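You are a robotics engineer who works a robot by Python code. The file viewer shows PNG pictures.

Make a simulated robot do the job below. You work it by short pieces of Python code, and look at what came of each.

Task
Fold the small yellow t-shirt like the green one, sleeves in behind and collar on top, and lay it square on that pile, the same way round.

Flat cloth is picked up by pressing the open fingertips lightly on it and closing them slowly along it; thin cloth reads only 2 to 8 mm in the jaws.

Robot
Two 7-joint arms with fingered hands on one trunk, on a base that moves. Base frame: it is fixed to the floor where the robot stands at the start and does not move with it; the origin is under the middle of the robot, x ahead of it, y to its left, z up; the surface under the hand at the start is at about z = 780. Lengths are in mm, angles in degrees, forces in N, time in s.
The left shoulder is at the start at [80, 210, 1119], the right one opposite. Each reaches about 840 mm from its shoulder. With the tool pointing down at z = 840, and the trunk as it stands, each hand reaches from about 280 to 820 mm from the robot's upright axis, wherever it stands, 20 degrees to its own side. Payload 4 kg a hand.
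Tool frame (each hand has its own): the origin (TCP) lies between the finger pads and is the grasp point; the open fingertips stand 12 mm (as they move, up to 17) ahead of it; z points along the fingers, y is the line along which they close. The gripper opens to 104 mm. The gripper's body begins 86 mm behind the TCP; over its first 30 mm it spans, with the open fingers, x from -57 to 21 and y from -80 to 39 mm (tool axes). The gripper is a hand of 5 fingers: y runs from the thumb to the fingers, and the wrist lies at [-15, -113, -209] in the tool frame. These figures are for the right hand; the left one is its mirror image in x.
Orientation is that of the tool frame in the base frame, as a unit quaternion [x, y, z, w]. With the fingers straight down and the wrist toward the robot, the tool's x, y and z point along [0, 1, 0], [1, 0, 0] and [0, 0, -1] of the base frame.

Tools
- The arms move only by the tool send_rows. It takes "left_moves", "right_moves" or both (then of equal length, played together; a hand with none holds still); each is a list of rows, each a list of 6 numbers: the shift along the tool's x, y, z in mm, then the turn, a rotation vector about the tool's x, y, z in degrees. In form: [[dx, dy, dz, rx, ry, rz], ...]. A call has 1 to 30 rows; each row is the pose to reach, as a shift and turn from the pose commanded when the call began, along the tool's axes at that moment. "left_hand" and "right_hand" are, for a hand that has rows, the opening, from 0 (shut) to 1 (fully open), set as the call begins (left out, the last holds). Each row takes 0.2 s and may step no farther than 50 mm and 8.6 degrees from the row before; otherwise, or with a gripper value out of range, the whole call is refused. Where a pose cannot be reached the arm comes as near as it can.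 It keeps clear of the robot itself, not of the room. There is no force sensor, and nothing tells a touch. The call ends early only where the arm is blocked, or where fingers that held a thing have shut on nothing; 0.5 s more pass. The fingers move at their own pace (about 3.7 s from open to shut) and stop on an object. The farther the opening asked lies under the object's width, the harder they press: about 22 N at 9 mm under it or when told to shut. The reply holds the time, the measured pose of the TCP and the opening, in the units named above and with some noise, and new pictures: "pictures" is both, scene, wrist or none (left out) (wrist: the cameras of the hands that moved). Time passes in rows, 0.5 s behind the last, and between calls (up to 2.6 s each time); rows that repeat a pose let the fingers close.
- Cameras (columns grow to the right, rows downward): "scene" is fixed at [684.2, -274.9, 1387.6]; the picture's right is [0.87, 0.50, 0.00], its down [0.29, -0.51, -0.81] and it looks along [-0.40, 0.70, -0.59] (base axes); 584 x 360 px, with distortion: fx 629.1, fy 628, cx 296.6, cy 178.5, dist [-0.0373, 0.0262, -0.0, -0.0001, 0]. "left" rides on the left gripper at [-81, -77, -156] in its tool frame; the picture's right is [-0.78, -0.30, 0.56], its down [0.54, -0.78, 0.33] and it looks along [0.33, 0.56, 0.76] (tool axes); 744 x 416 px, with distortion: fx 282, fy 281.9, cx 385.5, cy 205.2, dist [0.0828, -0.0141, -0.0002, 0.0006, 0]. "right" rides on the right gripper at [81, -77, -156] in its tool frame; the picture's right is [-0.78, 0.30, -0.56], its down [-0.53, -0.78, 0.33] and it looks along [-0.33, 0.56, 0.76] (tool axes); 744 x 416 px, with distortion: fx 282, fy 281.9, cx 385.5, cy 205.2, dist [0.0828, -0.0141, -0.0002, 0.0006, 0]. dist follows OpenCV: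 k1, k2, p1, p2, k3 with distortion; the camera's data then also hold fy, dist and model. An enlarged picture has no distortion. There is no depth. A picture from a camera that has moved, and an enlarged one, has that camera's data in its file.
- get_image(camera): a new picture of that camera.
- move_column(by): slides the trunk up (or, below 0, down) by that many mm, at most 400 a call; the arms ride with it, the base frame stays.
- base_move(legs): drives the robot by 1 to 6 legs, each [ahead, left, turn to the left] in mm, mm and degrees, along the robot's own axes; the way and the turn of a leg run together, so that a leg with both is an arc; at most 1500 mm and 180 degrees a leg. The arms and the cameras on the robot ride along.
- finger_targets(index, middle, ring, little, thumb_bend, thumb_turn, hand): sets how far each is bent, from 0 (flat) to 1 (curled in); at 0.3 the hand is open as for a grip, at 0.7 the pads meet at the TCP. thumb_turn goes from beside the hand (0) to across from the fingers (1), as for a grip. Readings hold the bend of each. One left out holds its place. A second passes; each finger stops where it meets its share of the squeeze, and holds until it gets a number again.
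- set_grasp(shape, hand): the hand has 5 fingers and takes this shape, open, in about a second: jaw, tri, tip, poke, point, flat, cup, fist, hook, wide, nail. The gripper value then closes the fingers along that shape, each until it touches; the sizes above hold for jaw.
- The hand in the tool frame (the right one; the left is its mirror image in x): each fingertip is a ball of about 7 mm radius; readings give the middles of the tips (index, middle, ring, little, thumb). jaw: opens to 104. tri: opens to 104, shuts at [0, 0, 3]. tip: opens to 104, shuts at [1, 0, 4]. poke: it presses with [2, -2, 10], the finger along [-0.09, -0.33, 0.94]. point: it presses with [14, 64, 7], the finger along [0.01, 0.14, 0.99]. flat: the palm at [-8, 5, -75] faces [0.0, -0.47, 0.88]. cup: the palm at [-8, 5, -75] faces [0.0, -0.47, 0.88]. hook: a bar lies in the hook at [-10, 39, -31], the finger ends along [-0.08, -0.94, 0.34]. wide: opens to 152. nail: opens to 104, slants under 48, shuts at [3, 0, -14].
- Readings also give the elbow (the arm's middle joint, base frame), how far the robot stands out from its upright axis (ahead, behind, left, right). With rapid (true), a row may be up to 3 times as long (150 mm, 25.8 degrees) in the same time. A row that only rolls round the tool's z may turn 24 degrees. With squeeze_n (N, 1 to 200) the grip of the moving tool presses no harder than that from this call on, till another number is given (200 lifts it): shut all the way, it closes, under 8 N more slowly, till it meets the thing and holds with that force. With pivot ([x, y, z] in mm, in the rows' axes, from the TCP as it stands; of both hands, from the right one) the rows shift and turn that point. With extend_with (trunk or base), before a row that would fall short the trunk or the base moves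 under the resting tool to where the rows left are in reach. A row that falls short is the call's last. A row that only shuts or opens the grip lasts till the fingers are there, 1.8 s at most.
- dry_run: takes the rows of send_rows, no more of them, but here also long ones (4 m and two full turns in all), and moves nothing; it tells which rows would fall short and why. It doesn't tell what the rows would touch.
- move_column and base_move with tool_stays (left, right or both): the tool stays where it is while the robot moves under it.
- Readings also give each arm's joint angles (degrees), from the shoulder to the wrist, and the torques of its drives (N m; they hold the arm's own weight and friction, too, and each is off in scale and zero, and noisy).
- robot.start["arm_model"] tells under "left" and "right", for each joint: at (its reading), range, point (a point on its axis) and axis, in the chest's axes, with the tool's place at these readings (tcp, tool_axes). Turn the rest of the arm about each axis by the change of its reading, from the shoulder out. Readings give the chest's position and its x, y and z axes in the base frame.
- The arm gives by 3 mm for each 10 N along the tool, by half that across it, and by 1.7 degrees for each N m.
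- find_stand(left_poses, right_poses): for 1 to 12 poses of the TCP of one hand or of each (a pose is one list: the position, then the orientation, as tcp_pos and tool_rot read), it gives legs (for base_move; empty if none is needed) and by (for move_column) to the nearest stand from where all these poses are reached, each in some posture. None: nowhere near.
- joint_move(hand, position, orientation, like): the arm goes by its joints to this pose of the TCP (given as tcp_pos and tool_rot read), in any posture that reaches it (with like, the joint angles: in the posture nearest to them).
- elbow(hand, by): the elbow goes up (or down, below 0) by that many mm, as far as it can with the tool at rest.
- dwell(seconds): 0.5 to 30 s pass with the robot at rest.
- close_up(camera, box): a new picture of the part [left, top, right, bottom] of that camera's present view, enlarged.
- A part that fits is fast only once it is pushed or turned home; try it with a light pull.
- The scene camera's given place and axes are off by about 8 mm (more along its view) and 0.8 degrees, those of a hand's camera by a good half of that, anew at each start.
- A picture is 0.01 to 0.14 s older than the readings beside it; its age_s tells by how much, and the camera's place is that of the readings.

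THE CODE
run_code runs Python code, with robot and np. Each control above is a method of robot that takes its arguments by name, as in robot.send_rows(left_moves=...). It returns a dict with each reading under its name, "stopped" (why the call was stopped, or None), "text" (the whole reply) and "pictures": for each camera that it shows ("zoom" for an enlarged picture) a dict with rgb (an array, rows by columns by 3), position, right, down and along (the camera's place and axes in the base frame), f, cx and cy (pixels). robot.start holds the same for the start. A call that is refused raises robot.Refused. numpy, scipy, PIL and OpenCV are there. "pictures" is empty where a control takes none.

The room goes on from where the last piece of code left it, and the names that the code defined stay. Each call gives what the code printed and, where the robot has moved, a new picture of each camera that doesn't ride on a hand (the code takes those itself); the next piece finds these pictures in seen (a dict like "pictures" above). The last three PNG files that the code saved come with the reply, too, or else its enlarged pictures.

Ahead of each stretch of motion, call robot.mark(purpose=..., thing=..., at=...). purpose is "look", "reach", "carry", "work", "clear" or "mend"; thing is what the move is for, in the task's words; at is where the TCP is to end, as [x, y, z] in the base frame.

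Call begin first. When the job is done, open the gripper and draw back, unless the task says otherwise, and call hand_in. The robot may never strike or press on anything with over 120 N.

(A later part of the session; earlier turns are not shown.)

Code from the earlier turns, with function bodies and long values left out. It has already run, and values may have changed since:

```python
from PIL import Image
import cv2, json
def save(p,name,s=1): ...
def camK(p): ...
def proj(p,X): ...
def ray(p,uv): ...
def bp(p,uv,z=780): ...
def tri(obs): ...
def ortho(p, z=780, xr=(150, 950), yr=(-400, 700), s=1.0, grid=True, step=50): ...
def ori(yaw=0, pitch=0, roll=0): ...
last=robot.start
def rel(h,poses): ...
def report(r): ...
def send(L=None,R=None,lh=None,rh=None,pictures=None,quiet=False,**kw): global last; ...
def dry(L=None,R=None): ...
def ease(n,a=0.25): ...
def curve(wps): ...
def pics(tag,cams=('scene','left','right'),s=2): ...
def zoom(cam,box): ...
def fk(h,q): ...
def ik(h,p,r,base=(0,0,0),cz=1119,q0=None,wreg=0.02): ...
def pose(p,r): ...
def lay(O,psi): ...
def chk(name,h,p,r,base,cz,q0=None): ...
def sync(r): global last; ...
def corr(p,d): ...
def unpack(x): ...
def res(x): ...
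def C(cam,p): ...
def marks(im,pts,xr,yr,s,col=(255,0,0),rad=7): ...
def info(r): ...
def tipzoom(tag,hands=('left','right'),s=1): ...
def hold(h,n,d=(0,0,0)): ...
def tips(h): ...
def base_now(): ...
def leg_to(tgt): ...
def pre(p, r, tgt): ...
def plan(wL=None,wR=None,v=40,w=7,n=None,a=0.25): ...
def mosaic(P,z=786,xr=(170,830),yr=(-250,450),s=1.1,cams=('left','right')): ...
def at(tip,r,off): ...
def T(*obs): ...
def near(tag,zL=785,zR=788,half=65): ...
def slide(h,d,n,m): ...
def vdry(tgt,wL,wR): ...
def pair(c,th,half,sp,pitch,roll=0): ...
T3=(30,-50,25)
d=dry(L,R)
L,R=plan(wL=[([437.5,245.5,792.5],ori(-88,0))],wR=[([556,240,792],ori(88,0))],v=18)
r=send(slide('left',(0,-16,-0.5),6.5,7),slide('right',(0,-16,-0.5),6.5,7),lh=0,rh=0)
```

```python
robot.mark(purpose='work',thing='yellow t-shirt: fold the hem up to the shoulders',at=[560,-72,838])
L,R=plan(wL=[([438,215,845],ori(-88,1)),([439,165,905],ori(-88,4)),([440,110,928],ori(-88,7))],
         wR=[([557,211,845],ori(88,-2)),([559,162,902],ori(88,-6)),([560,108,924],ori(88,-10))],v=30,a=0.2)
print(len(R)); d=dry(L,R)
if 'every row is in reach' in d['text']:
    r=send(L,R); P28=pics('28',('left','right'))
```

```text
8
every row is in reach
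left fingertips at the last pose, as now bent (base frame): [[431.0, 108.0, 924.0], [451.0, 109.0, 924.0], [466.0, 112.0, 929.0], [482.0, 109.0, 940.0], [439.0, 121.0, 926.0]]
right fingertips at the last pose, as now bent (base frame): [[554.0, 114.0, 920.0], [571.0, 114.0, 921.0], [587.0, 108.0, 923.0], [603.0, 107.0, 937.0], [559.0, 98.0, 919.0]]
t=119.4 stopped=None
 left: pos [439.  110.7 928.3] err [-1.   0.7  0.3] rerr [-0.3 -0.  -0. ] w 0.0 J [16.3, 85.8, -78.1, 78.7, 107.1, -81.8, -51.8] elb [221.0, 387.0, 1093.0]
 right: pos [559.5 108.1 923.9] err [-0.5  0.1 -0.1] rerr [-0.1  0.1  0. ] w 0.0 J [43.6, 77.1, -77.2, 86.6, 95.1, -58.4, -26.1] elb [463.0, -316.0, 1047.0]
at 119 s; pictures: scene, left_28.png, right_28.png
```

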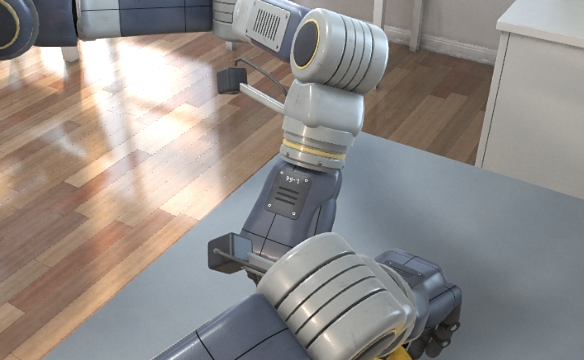

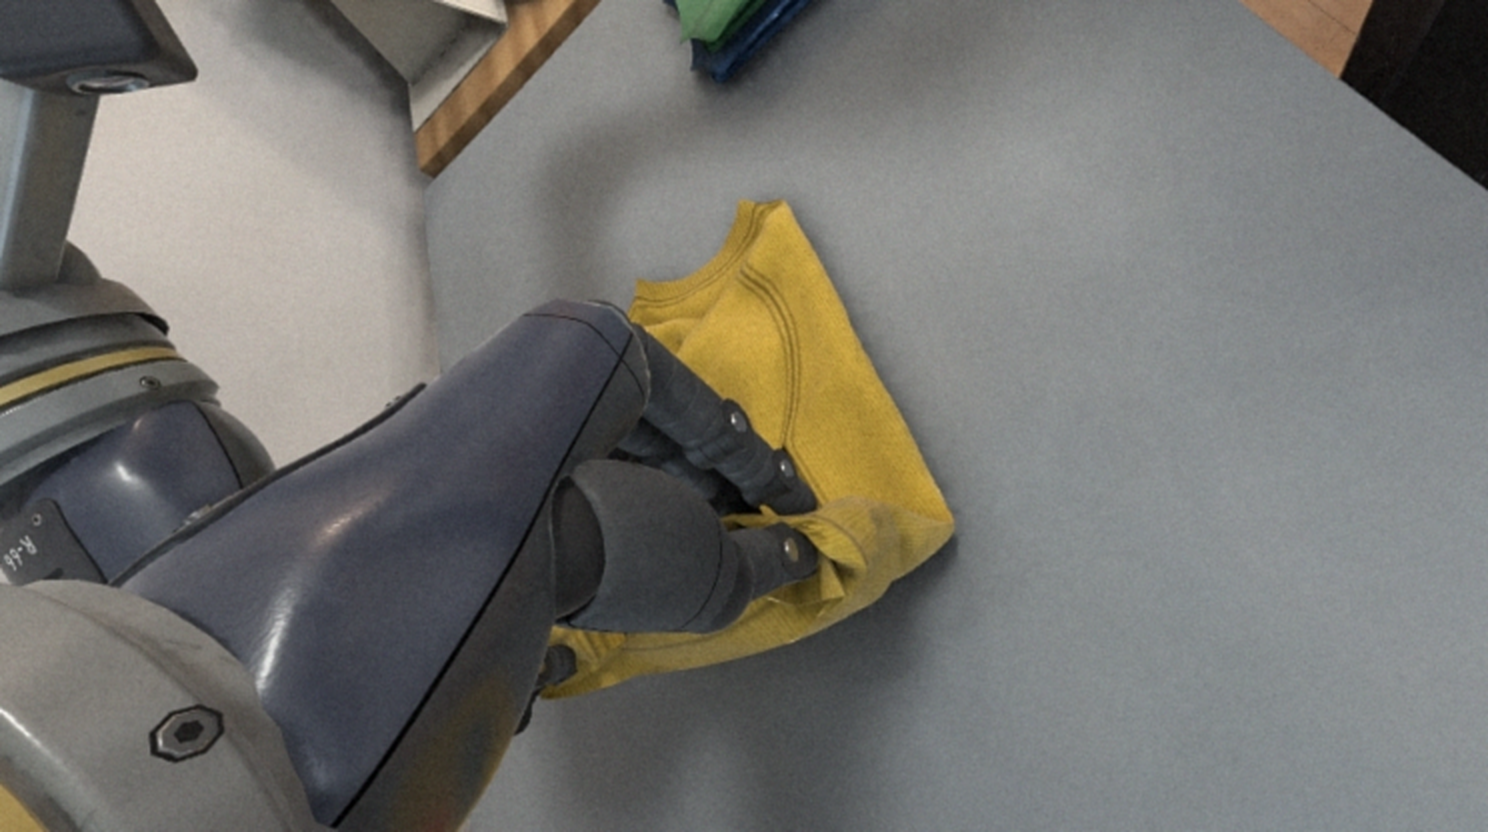

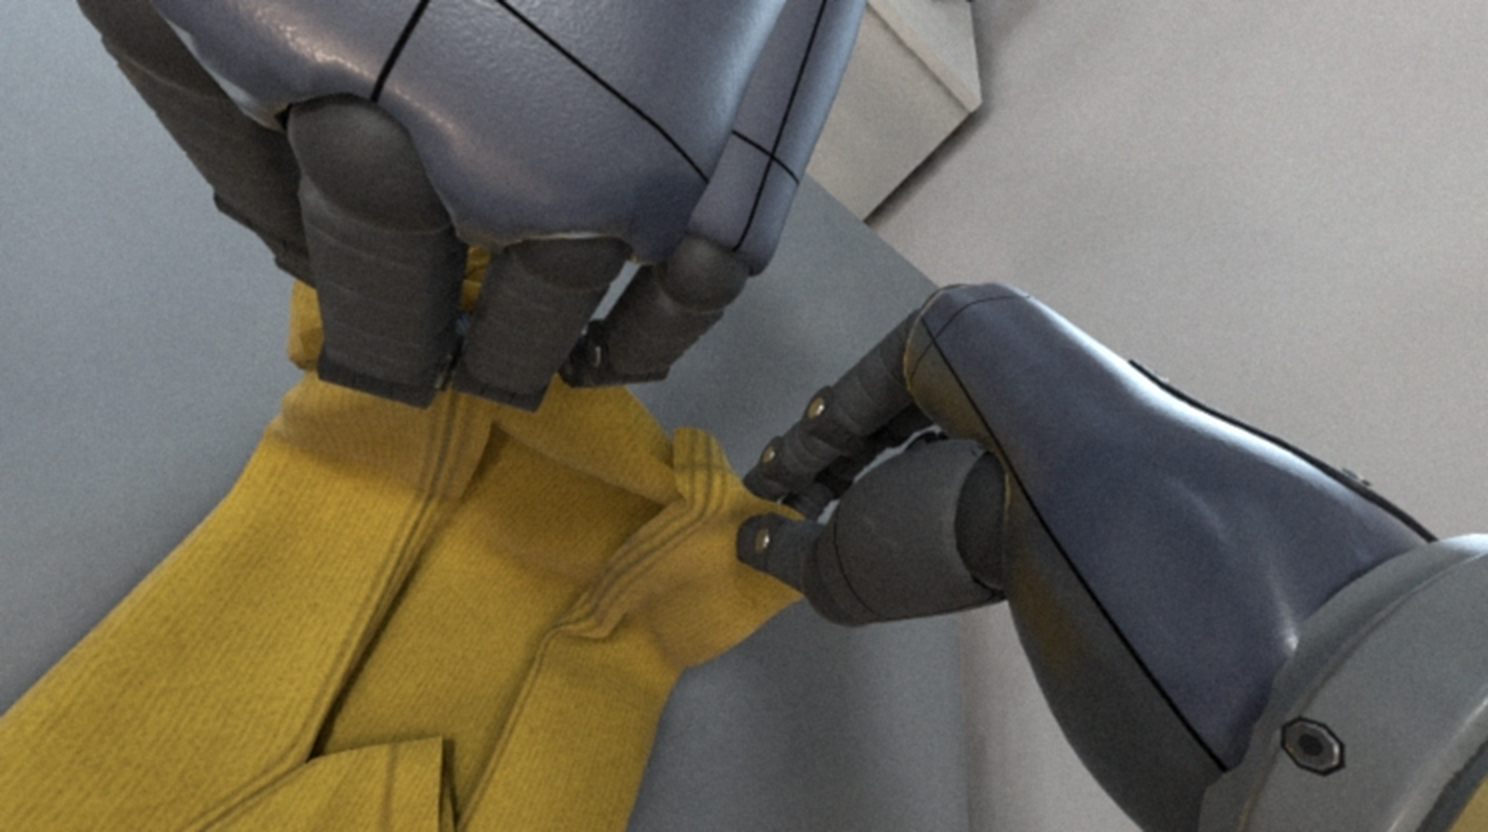

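```python
L,R=plan(wL=[([440,45,930],ori(-88,11)),([440,-20,900],ori(-88,19)),([440,-76,838],ori(-88,28))],
         wR=[([560,45,926],ori(88,-14)),([560,-18,897],ori(88,-22)),([560,-72,838],ori(88,-30))],v=30,a=0.25)
print(len(R)); d=dry(L,R)
if 'every row is in reach' in d['text']:
    r=send(L,R); P29=pics('29',('left','right'))
    Image.fromarray(mosaic(P29,z=795,xr=(350,650),yr=(-220,150),s=2)).save('o10.png')
```

```text
9
every row is in reach
left fingertips at the last pose, as now bent (base frame): [[433.0, -77.0, 832.0], [451.0, -76.0, 834.0], [466.0, -75.0, 839.0], [483.0, -81.0, 848.0], [440.0, -65.0, 840.0]]
right fingertips at the last pose, as now bent (base frame): [[555.0, -64.0, 837.0], [571.0, -65.0, 837.0], [587.0, -72.0, 838.0], [603.0, -78.0, 850.0], [559.0, -79.0, 831.0]]
t=121.7 stopped=None
 left: pos [438.9 -75.9 838.3] err [-1.1  0.1  0.3] rerr [-0.1  0.2  0.1] w 0.0 J [-25.6, 86.9, -94.0, 58.0, 94.1, -77.0, -30.5] elb [311.0, 192.0, 1104.0]
 right: pos [559.1 -72.  838. ] err [-0.9  0.   0. ] rerr [ 0.1 -0.2  0.1] w 0.0 J [82.3, 47.5, -77.3, 86.7, 109.2, -70.9, -73.6] elb [295.0, -400.0, 913.0]
at 123 s; pictures: scene, left_29.png, right_29.png, o10.png
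```

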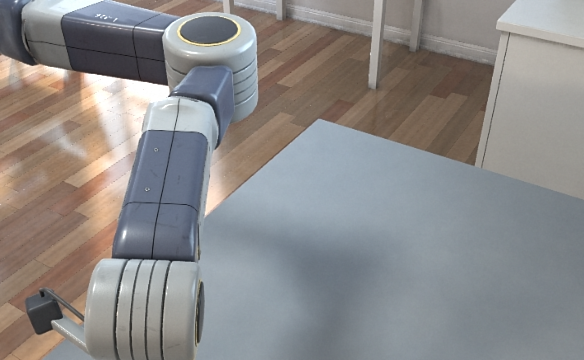

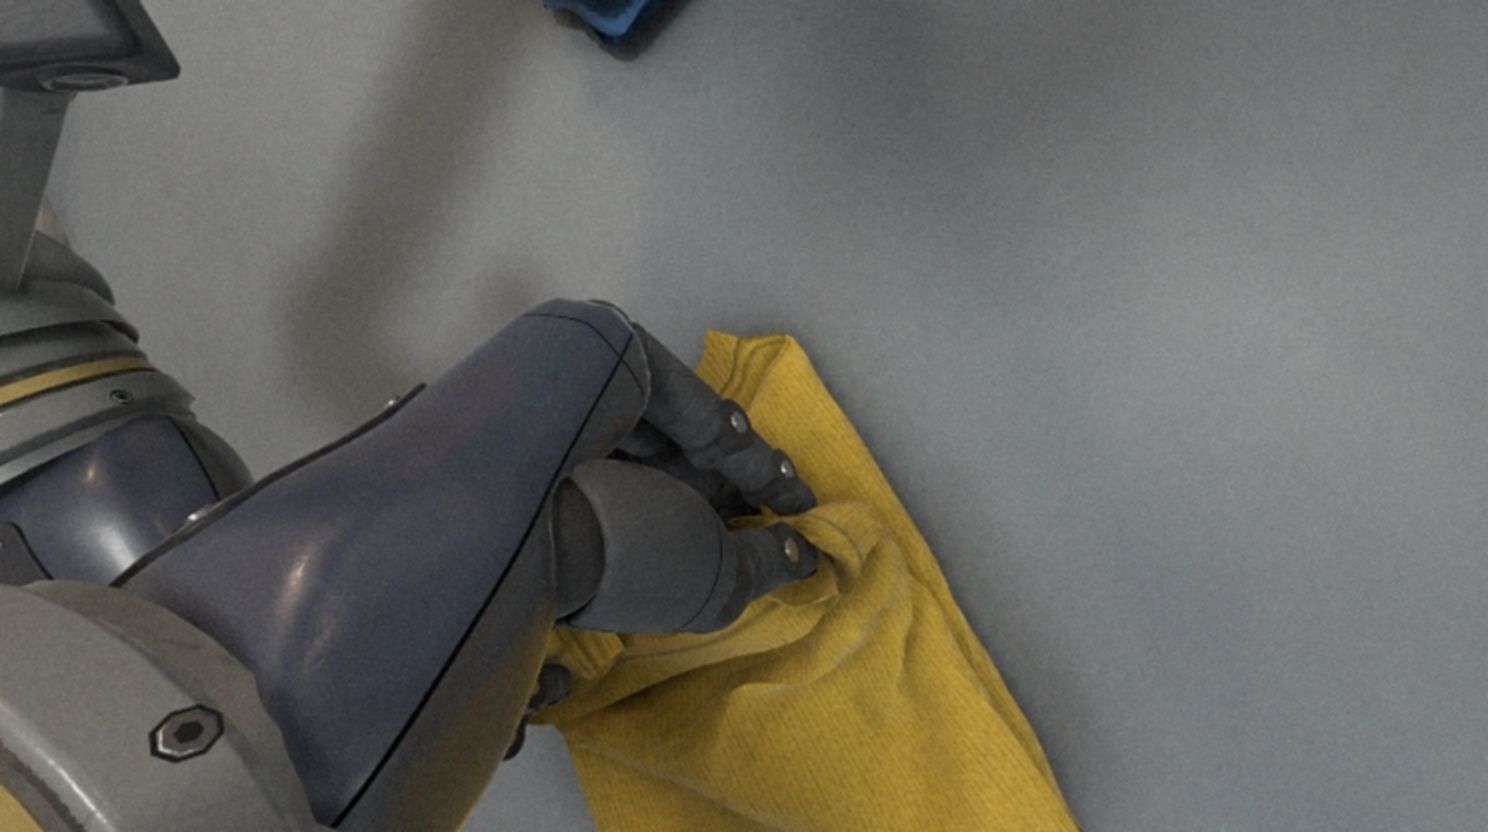

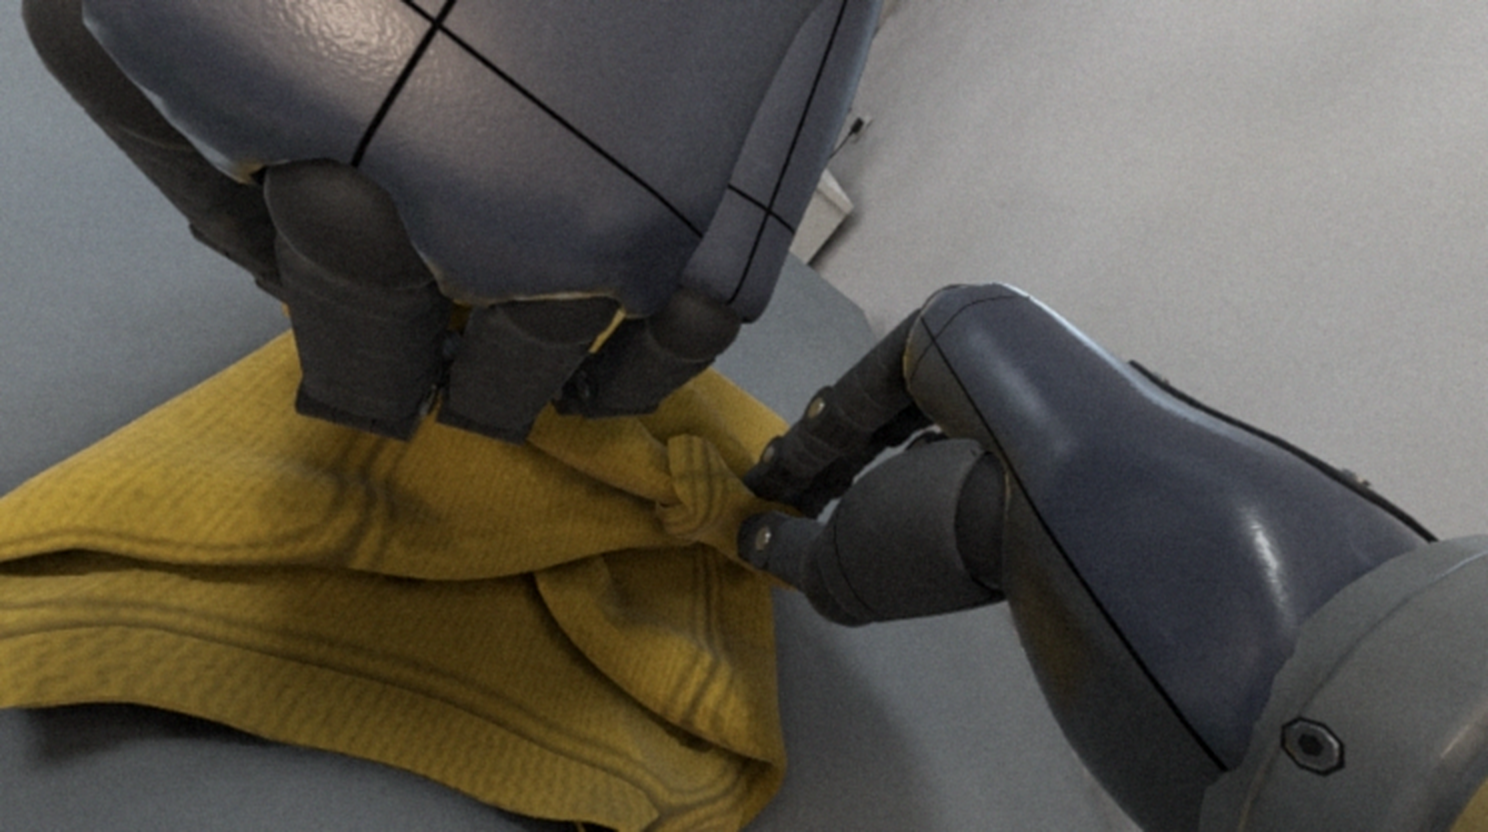

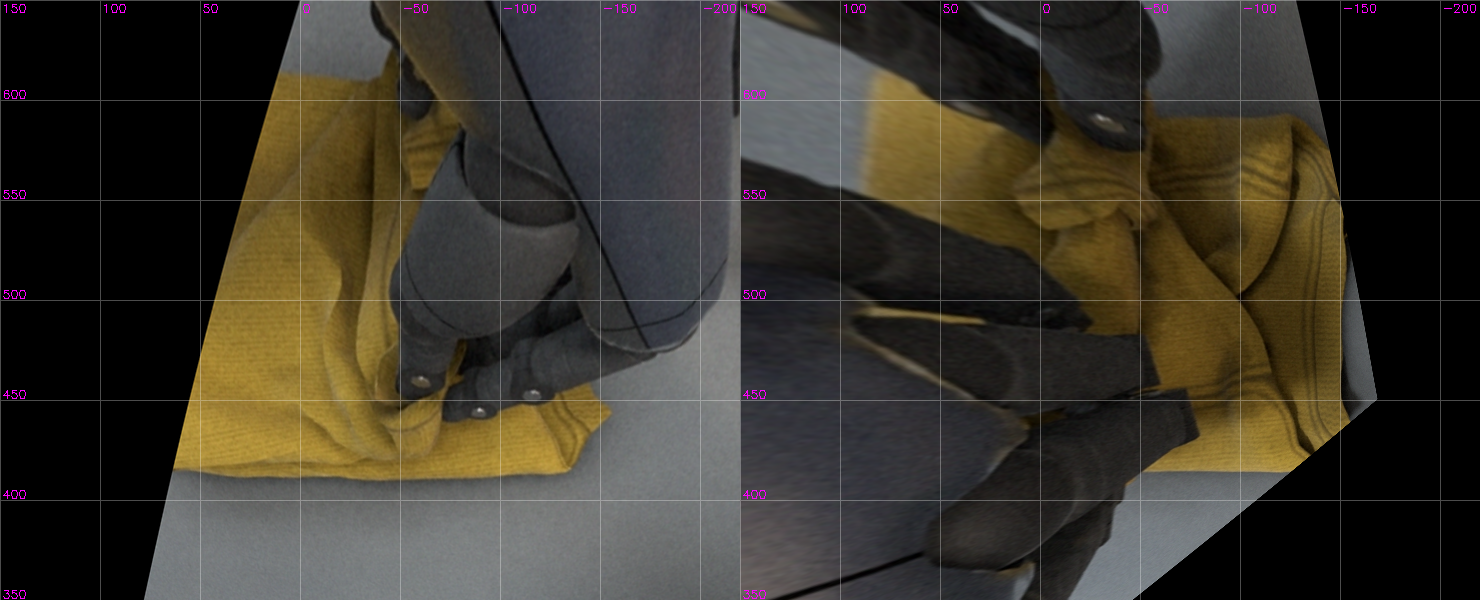

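```python
L,R=plan(wL=[([440,-81,845],ori(-88,4))],wR=[([560,-77,845],ori(88,-6))],n=7)
d=dry(L,R)
if 'every row is in reach' in d['text']:
    r=send(L,R,lh=0.5,rh=0.5); P30=pics('30',('left','right')); Z30=near('30',820,815,75)
    print(tips('left').round(0),tips('right').round(0))
```

```text
every row is in reach
left fingertips at the last pose, as now bent (base frame): [[433.0, -84.0, 840.0], [451.0, -83.0, 841.0], [466.0, -79.0, 846.0], [482.0, -82.0, 858.0], [439.0, -70.0, 842.0]]
right fingertips at the last pose, as now bent (base frame): [[555.0, -70.0, 841.0], [571.0, -71.0, 841.0], [587.0, -78.0, 845.0], [603.0, -77.0, 858.0], [559.0, -86.0, 842.0]]
t=125.1 stopped=None
 left: pos [439.1 -80.6 845.1] err [-0.9  0.4  0.1] rerr [ 0.  0. -0.] w 52.8 J [-9.3, 79.0, -86.5, 70.7, 98.4, -62.6, -38.8] elb [288.0, 274.0, 1061.0]
 right: pos [559.5 -75.8 845.1] err [-0.5  1.2  0.1] rerr [-0.  -0.1  0.2] w 51.6 J [73.4, 64.9, -82.0, 93.3, 96.9, -69.1, -50.2] elb [359.0, -421.0, 990.0]
[[ 434. -113.  839.]
 [ 451. -114.  838.]
 [ 468. -114.  842.]
 [ 482. -115.  855.]
 [ 438.  -46.  844.]] [[ 555.  -43.  844.]
 [ 571.  -43.  844.]
 [ 589.  -43.  849.]
 [ 603.  -43.  860.]
 [ 558. -109.  839.]]
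at 125 s; pictures: scene, left_30.png, right_30.png, near_30.png
```

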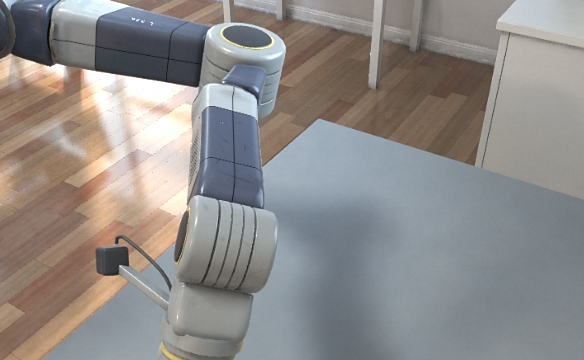

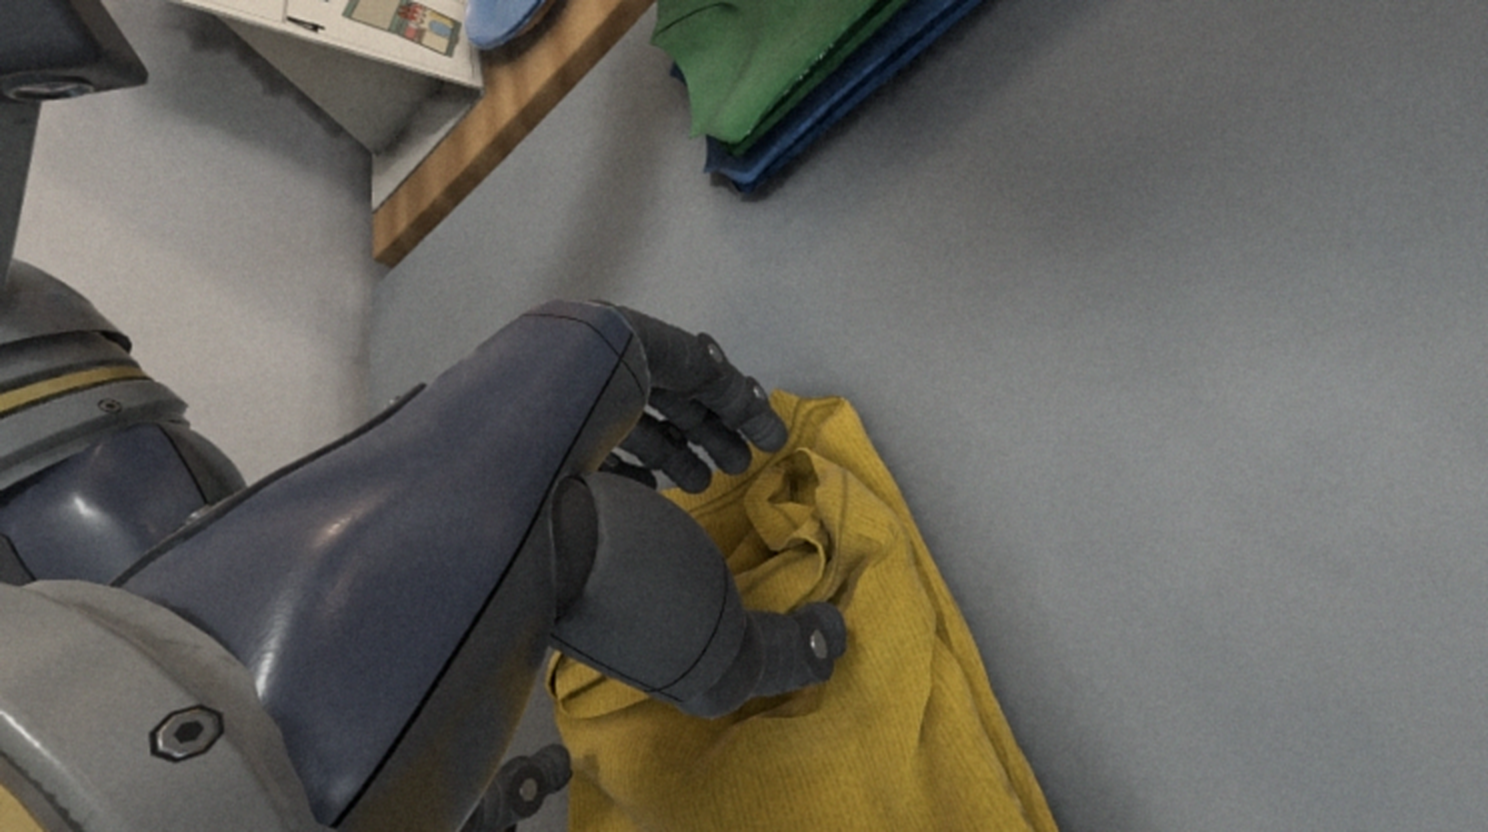

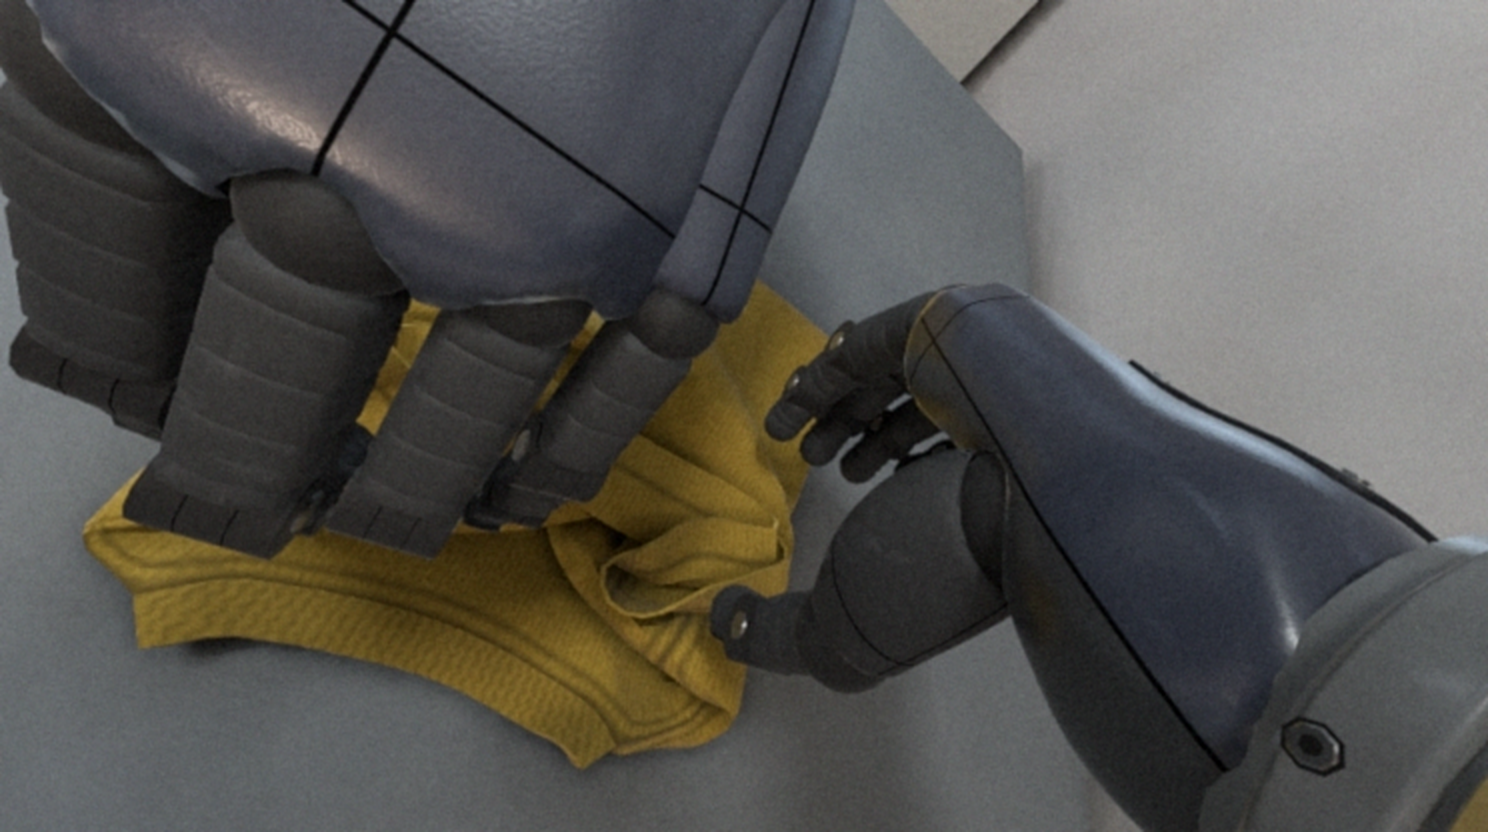

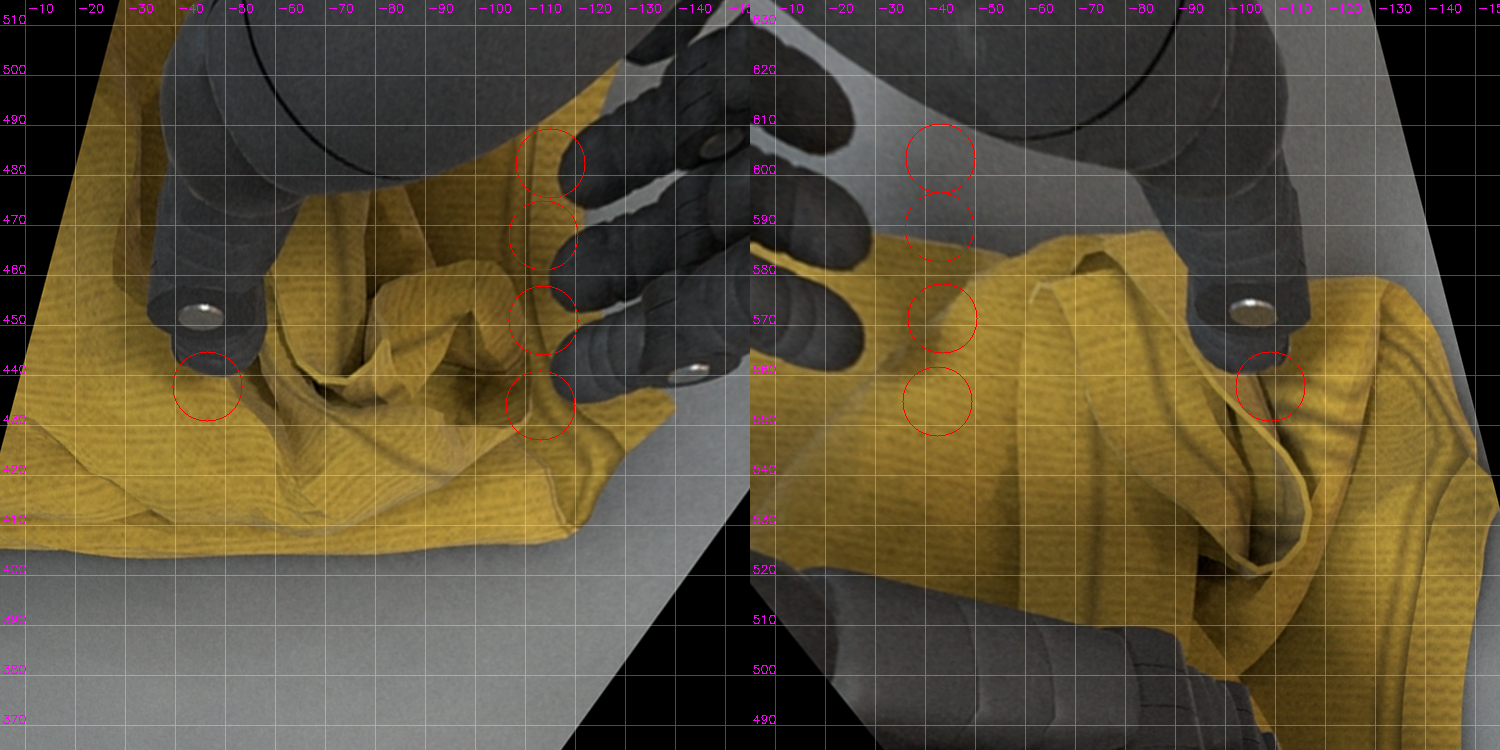

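```python
oT=[0,-33,3]; oF=[-2,33,4]
wl=[at([446,-40,826],ori(-88,-10),oT),at([447,-62,826],ori(-88,-13),oT),at([447,-85,828],ori(-88,-13),oT),at([447,-108,820],ori(-88,-13),oT),at([447,-138,814],ori(-88,-13),oT)]
wr=[at([549,-40,826],ori(88,8),oF),at([548,-62,826],ori(88,12),oF),at([548,-85,827],ori(88,12),oF),at([548,-108,820],ori(88,12),oF),at([548,-138,815],ori(88,12),oF)]
L,R=plan(wL=wl,wR=wr,v=18,w=8)
print(len(L)); d=dry(L,R)
if 'every row is in reach' in d['text']:
    r=send(L,R)
    robot.mark(purpose='reach',thing='folded yellow t-shirt, at its fold',at=[565,45,795])
    L,R=plan(wL=[([445,-160,870],ori(-80,-8)),([400,60,950],ori(-10,0))],wR=[([565,-165,870],ori(88,8)),([590,-70,950],ori(98,2))],v=44,w=8)
    print(len(L)); d=dry(L,R)
    if 'every row is in reach' in d['text']:
        r=send(L,R,lh=0.6,rh=0.6); P31=pics('31',('left','right'))
        Image.fromarray(mosaic(P31,z=805,xr=(350,650),yr=(-220,150),s=2)).save('o10.png')
```

```text
10
every row is in reach
left fingertips at the last pose, as now bent (base frame): [[443.0, -202.0, 829.0], [460.0, -203.0, 829.0], [476.0, -201.0, 833.0], [490.0, -199.0, 845.0], [446.0, -136.0, 814.0]]
right fingertips at the last pose, as now bent (base frame): [[540.0, -137.0, 816.0], [557.0, -138.0, 816.0], [574.0, -138.0, 820.0], [589.0, -133.0, 831.0], [543.0, -203.0, 831.0]]
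t=128.1 stopped=None
 left: pos [ 447.3 -168.7  824.6] err [-0.8  0.8  0.3] rerr [ 0.1 -0.  -0. ] w 52.8 J [-16.4, 68.1, -79.7, 62.4, 101.8, -50.7, -50.2] elb [281.1, 236.0, 1004.0]
 right: pos [ 544.5 -168.4  826.7] err [-0.4  1.   0.9] rerr [0.2 0.  0. ] w 51.6 J [79.5, 72.3, -87.5, 96.7, 91.1, -77.0, -48.0] elb [344.0, -449.0, 1028.0]
12
every row is in reach
left fingertips at the last pose, as now bent (base frame): [[431.0, 49.0, 947.0], [435.0, 66.0, 947.0], [437.0, 81.0, 951.0], [441.0, 96.0, 963.0], [366.0, 67.0, 947.0]]
right fingertips at the last pose, as now bent (base frame): [[579.0, -38.0, 945.0], [596.0, -36.0, 945.0], [613.0, -33.0, 949.0], [627.0, -28.0, 961.0], [594.0, -103.0, 949.0]]
t=131.0 stopped=None
 left: pos [398.7  60.6 950.7] err [-1.3  0.6  0.7] rerr [-0.  -0.  -0.2] w 62.8 J [17.0, 99.6, -86.5, 114.9, 66.2, -73.0, 67.9] elb [216.0, 387.0, 1169.0]
 right: pos [589.  -69.3 951. ] err [-1.   0.7  1. ] rerr [ 0.1 -0.3  0. ] w 62.0 J [59.8, 82.7, -71.9, 82.1, 107.0, -84.3, -50.3] elb [427.0, -389.0, 1076.0]
at 131 s; pictures: scene, left_31.png, right_31.png, o10.png
```

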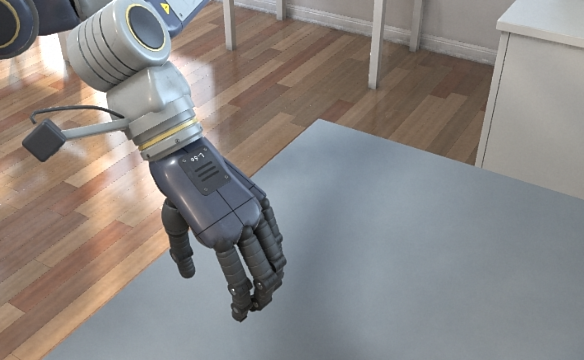

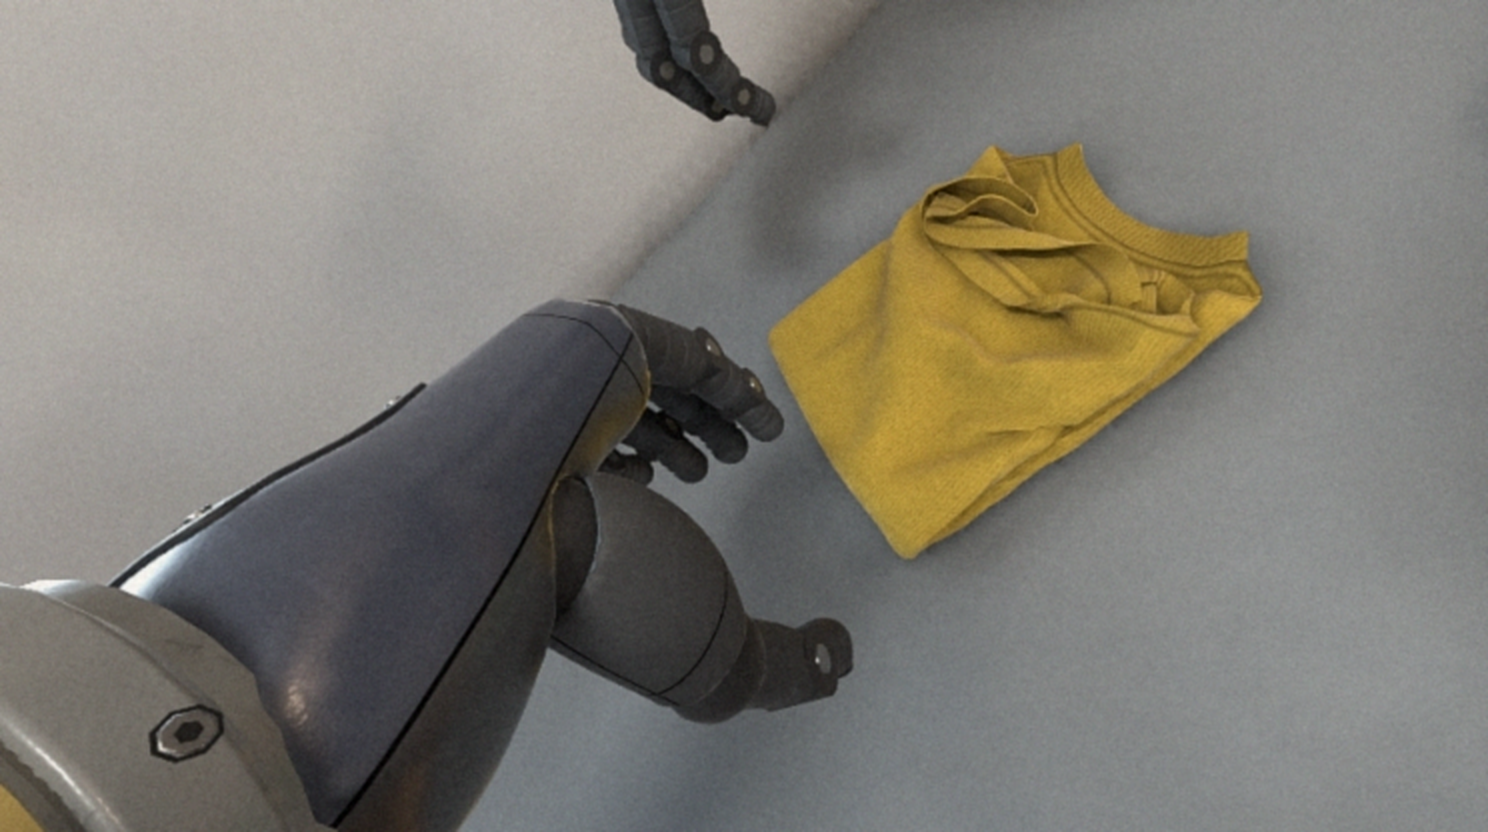

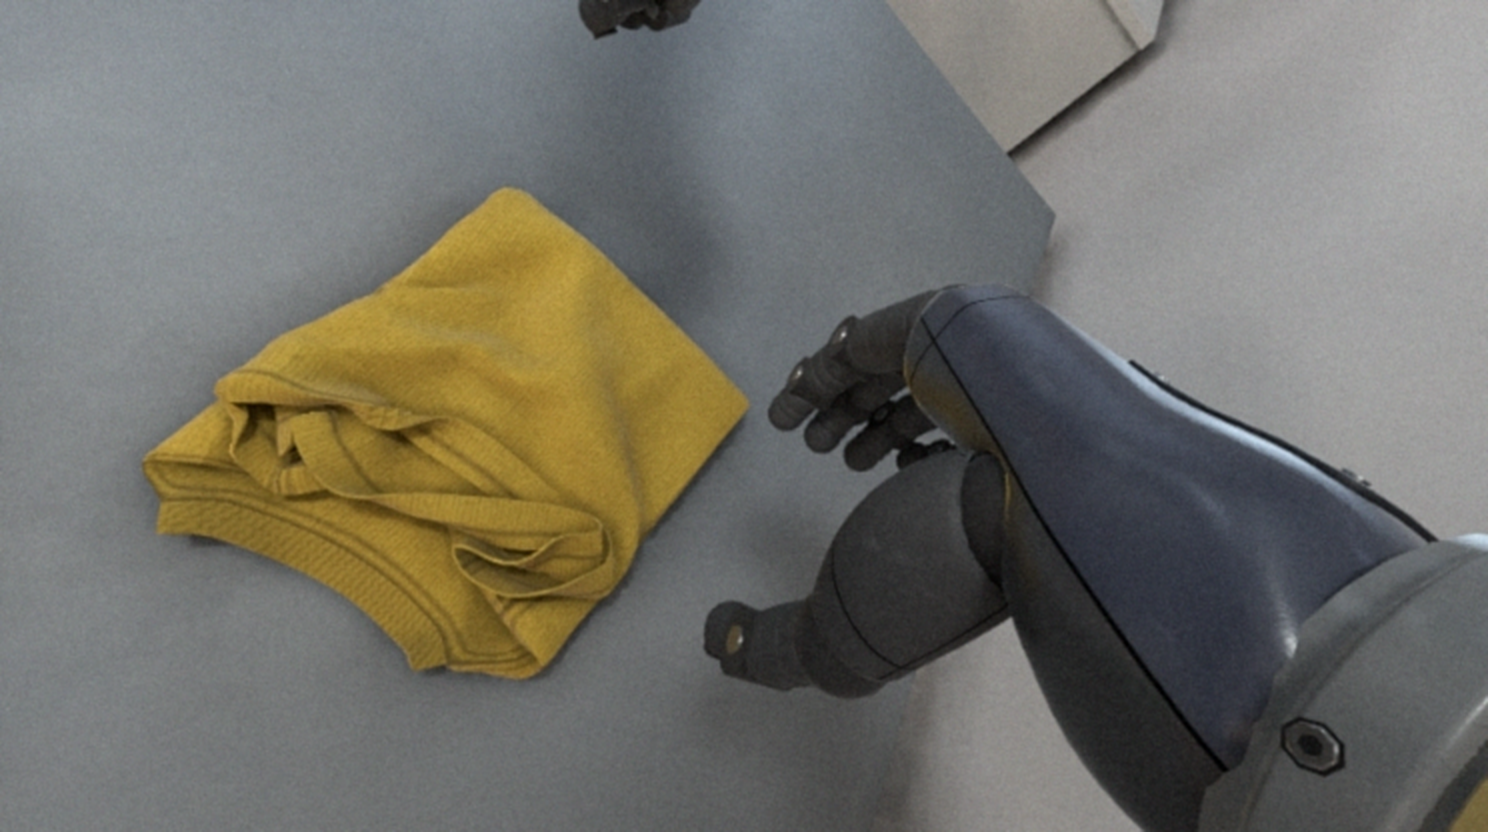

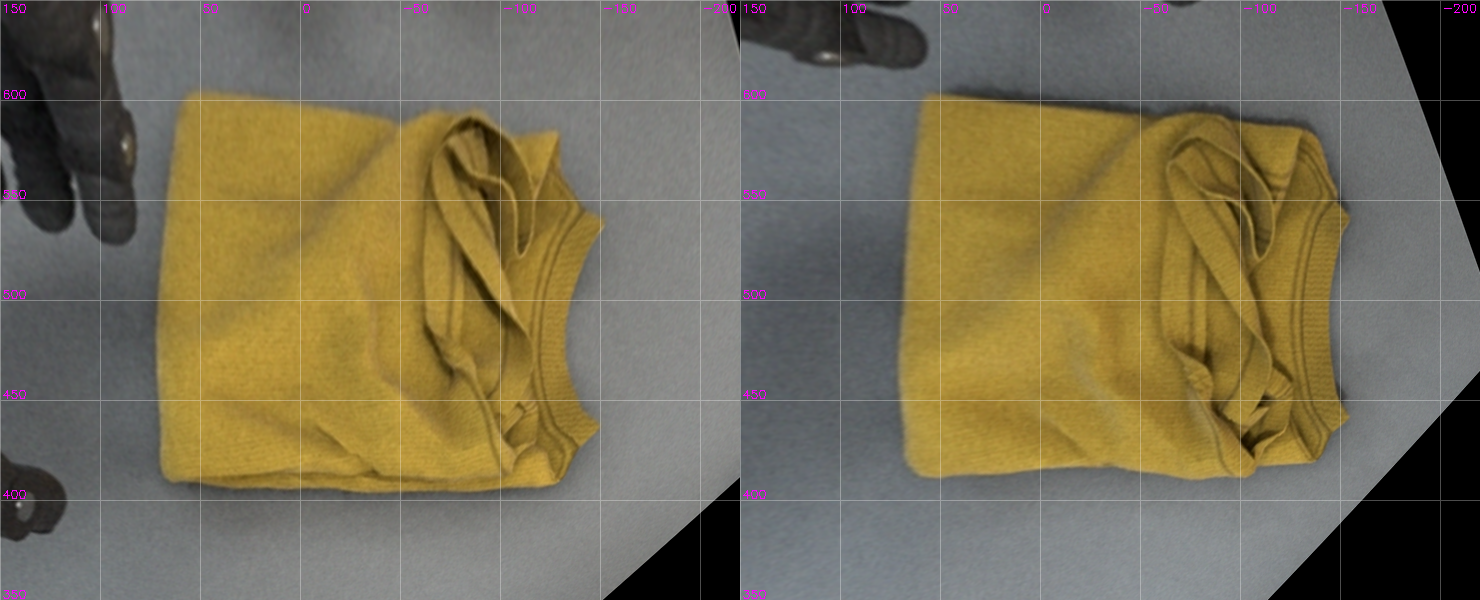

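```python
zL31=zoom('left',[370,60,650,290]); zR31=zoom('right',[60,80,390,350])
save(zL31,'z1.png',2); save(zR31,'z2.png',2)
def stereo(pa,pb,xr,yr,zs,s=1.0,win=15):
    sc=[]
    for z in zs:
        g=[]
        for p in (pa,pb):
            im=ortho(p,z,xr,yr,s,grid=False).astype(np.float32).mean(2); im=np.log(im+5)
            im=cv2.GaussianBlur(im,(0,0),0.9)-cv2.GaussianBlur(im,(0,0),5); g.append(im)
        f=lambda x: cv2.GaussianBlur(x,(0,0),win/2.5)
        sc.append(f(g[0]*g[1])/np.sqrt(f(g[0]**2)*f(g[1]**2)+1e-9))
    sc=np.array(sc); return np.array(zs)[sc.argmax(0)],sc.max(0)
H,S=stereo(C('left',zL31),C('right',zR31),(400,610),(-170,80),np.arange(780,856,1.5))
np.set_printoptions(linewidth=200)
print('y',np.arange(70,-170,-15))
for i in range(10,210,15): print(610-i,' '.join(f'{H[i,j]:4.0f}' if S[i,j]>0.55 else '   .' for j in range(10,250,15)))
```

```text
y [  70   55   40   25   10   -5  -20  -35  -50  -65  -80  -95 -110 -125 -140 -155]
600    .    .  806  806  806  804  804  802  801    .    .  795    .  808  808  808
585  802  804    .    .  806  806  804  802    .    .    .  795    .    .  808  808
570  802  802    .  806    .  801  801  804  810    .    .    .    .  796  807  807
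555  804  806  807  806  802  801  810  818  807  808    .    .    .  795  808  807
540  802  804  807  807  807  808  820  820  804  806  806  802  788  784  784  807
525  801  804  804    .  808  810  846  820  806  806  807    .  807  782  782  784
510  800  802    .    .    .    .  855    .  807  807  807  807  786    .  782  780
495  800  804  806    .    .    .    .  810  810  810    .  808    .    .  782  780
480  801    .  812  813    .    .    .  808  810    .    .    .    .    .  782  780
465  804    .  810    .  800  801    .    .    .    .    .    .    .    .  783  786
450  804  804  807    .  800  804    .  814  812  834    .  814    .    .    .    .
435  802  802  812  810  801  806  806  807  812    .    .    .    .    .    .    .
420    .  802  804  806  806  802    .    .  802  802    .    .    .  790  789  789
405  808  801  795  794  790  789  788  788  790    .  795    .    .  788  788  780
at 131 s; pictures: z1.png, z2.png
```

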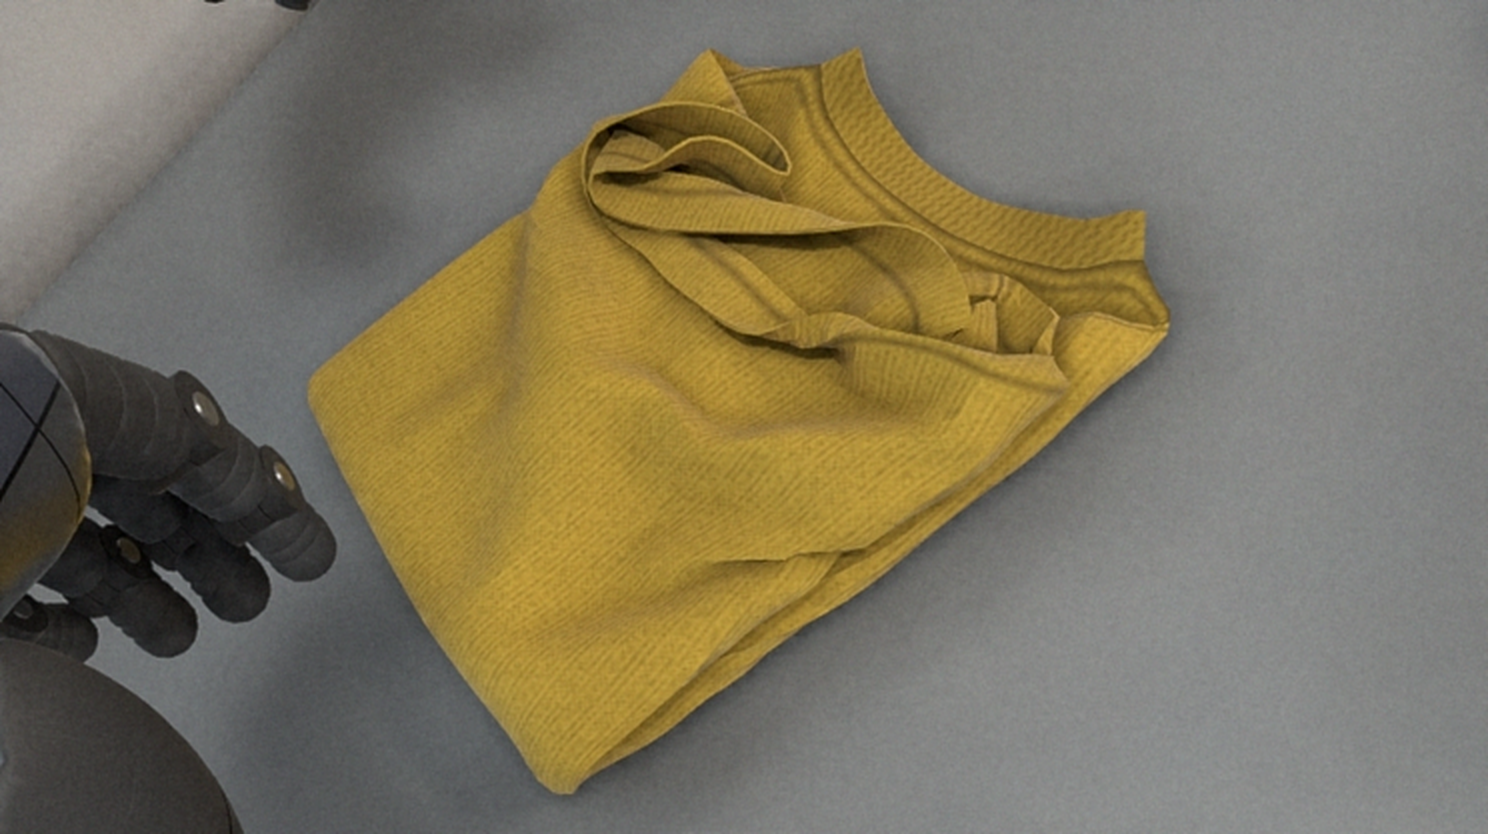

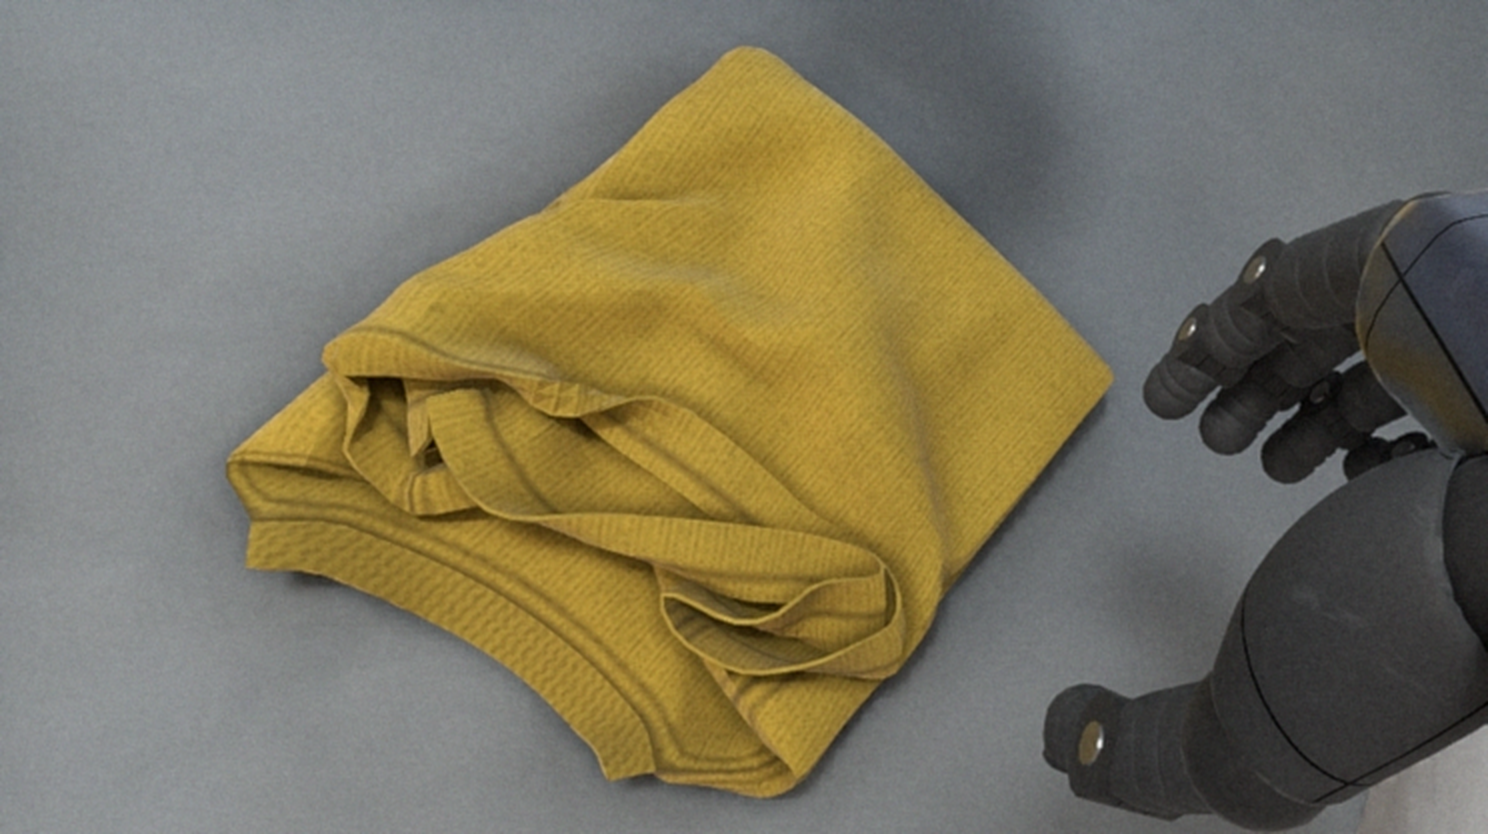

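```python
import inspect
P=pics('f0')
Image.fromarray(mosaic(P,z=805,xr=(330,680),yr=(-220,160),s=2)).save('mos.png')
report(last)
print(last['text'])
```

```text
t=131.0 stopped=None
 left: pos [398.7  60.6 950.7] err [-1.3  0.6  0.7] rerr [-0.  -0.  -0.2] w 62.8 J [17.0, 99.6, -86.5, 114.9, 66.2, -73.0, 67.9] elb [216.0, 387.0, 1169.0]
 right: pos [589.  -69.3 951. ] err [-1.   0.7  1. ] rerr [ 0.1 -0.3  0. ] w 62.0 J [59.8, 82.7, -71.9, 82.1, 107.0, -84.3, -50.3] elb [427.0, -389.0, 1076.0]
time: 131.0
left_tcp_pos: [398.7, 60.6, 950.7]
left_tool_rot: [0.767, 0.641, 0.0, 0.0]
left_width: 62.8
left_shape: jaw
left_bend: [0.46, 0.46, 0.46, 0.46, 0.46, 1.0]
left_fingertips: [[-6.2, 38.2, 3.9], [11.4, 37.7, 3.6], [26.7, 38.0, 0.2], [42.8, 40.2, -11.4], [0.6, -39.0, 3.1]]
left_joint angles: [17.0, 99.6, -86.5, 114.9, 66.2, -73.0, 67.9]
left_joint torques: [0.04, 8.95, 3.42, -0.76, -0.69, 0.33, -0.16]
left_elbow: [216.0, 387.0, 1169.0]
right_tcp_pos: [589.0, -69.3, 951.0]
right_tool_rot: [-0.07, 0.997, -0.017, 0.004]
right_width: 62.0
right_shape: jaw
right_bend: [0.46, 0.46, 0.46, 0.45, 0.46, 1.0]
right_fingertips: [[6.0, 38.4, 4.8], [-11.1, 39.0, 4.4], [-27.4, 38.8, -0.6], [-43.0, 40.4, -11.5], [0.1, -38.6, 2.6]]
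right_joint angles: [59.8, 82.7, -71.9, 82.1, 107.0, -84.3, -50.3]
right_joint torques: [0.07, 16.49, 6.72, 0.7, 0.67, 0.43, -0.07]
right_elbow: [427.0, -389.0, 1076.0]
left joints allow a turn about the tool's z of: [210.0, -120.0]
right joints allow a turn about the tool's z of: [210.0, -120.0]
trunk travel left (down, up): [-494.0, 346.0]
robot x, y, heading: [33.1, -52.2, 25.2]
stands out: [560.0, 270.0, 370.0, 540.0]
chest position: [32.4, -51.1, 1120.0]
chest axes: [[0.9025, 0.4307, -0.0026], [-0.4307, 0.9025, 0.0008], [0.0027, 0.0003, 1.0]]
at 131 s; pictures: left_f0.png, right_f0.png, mos.png
```

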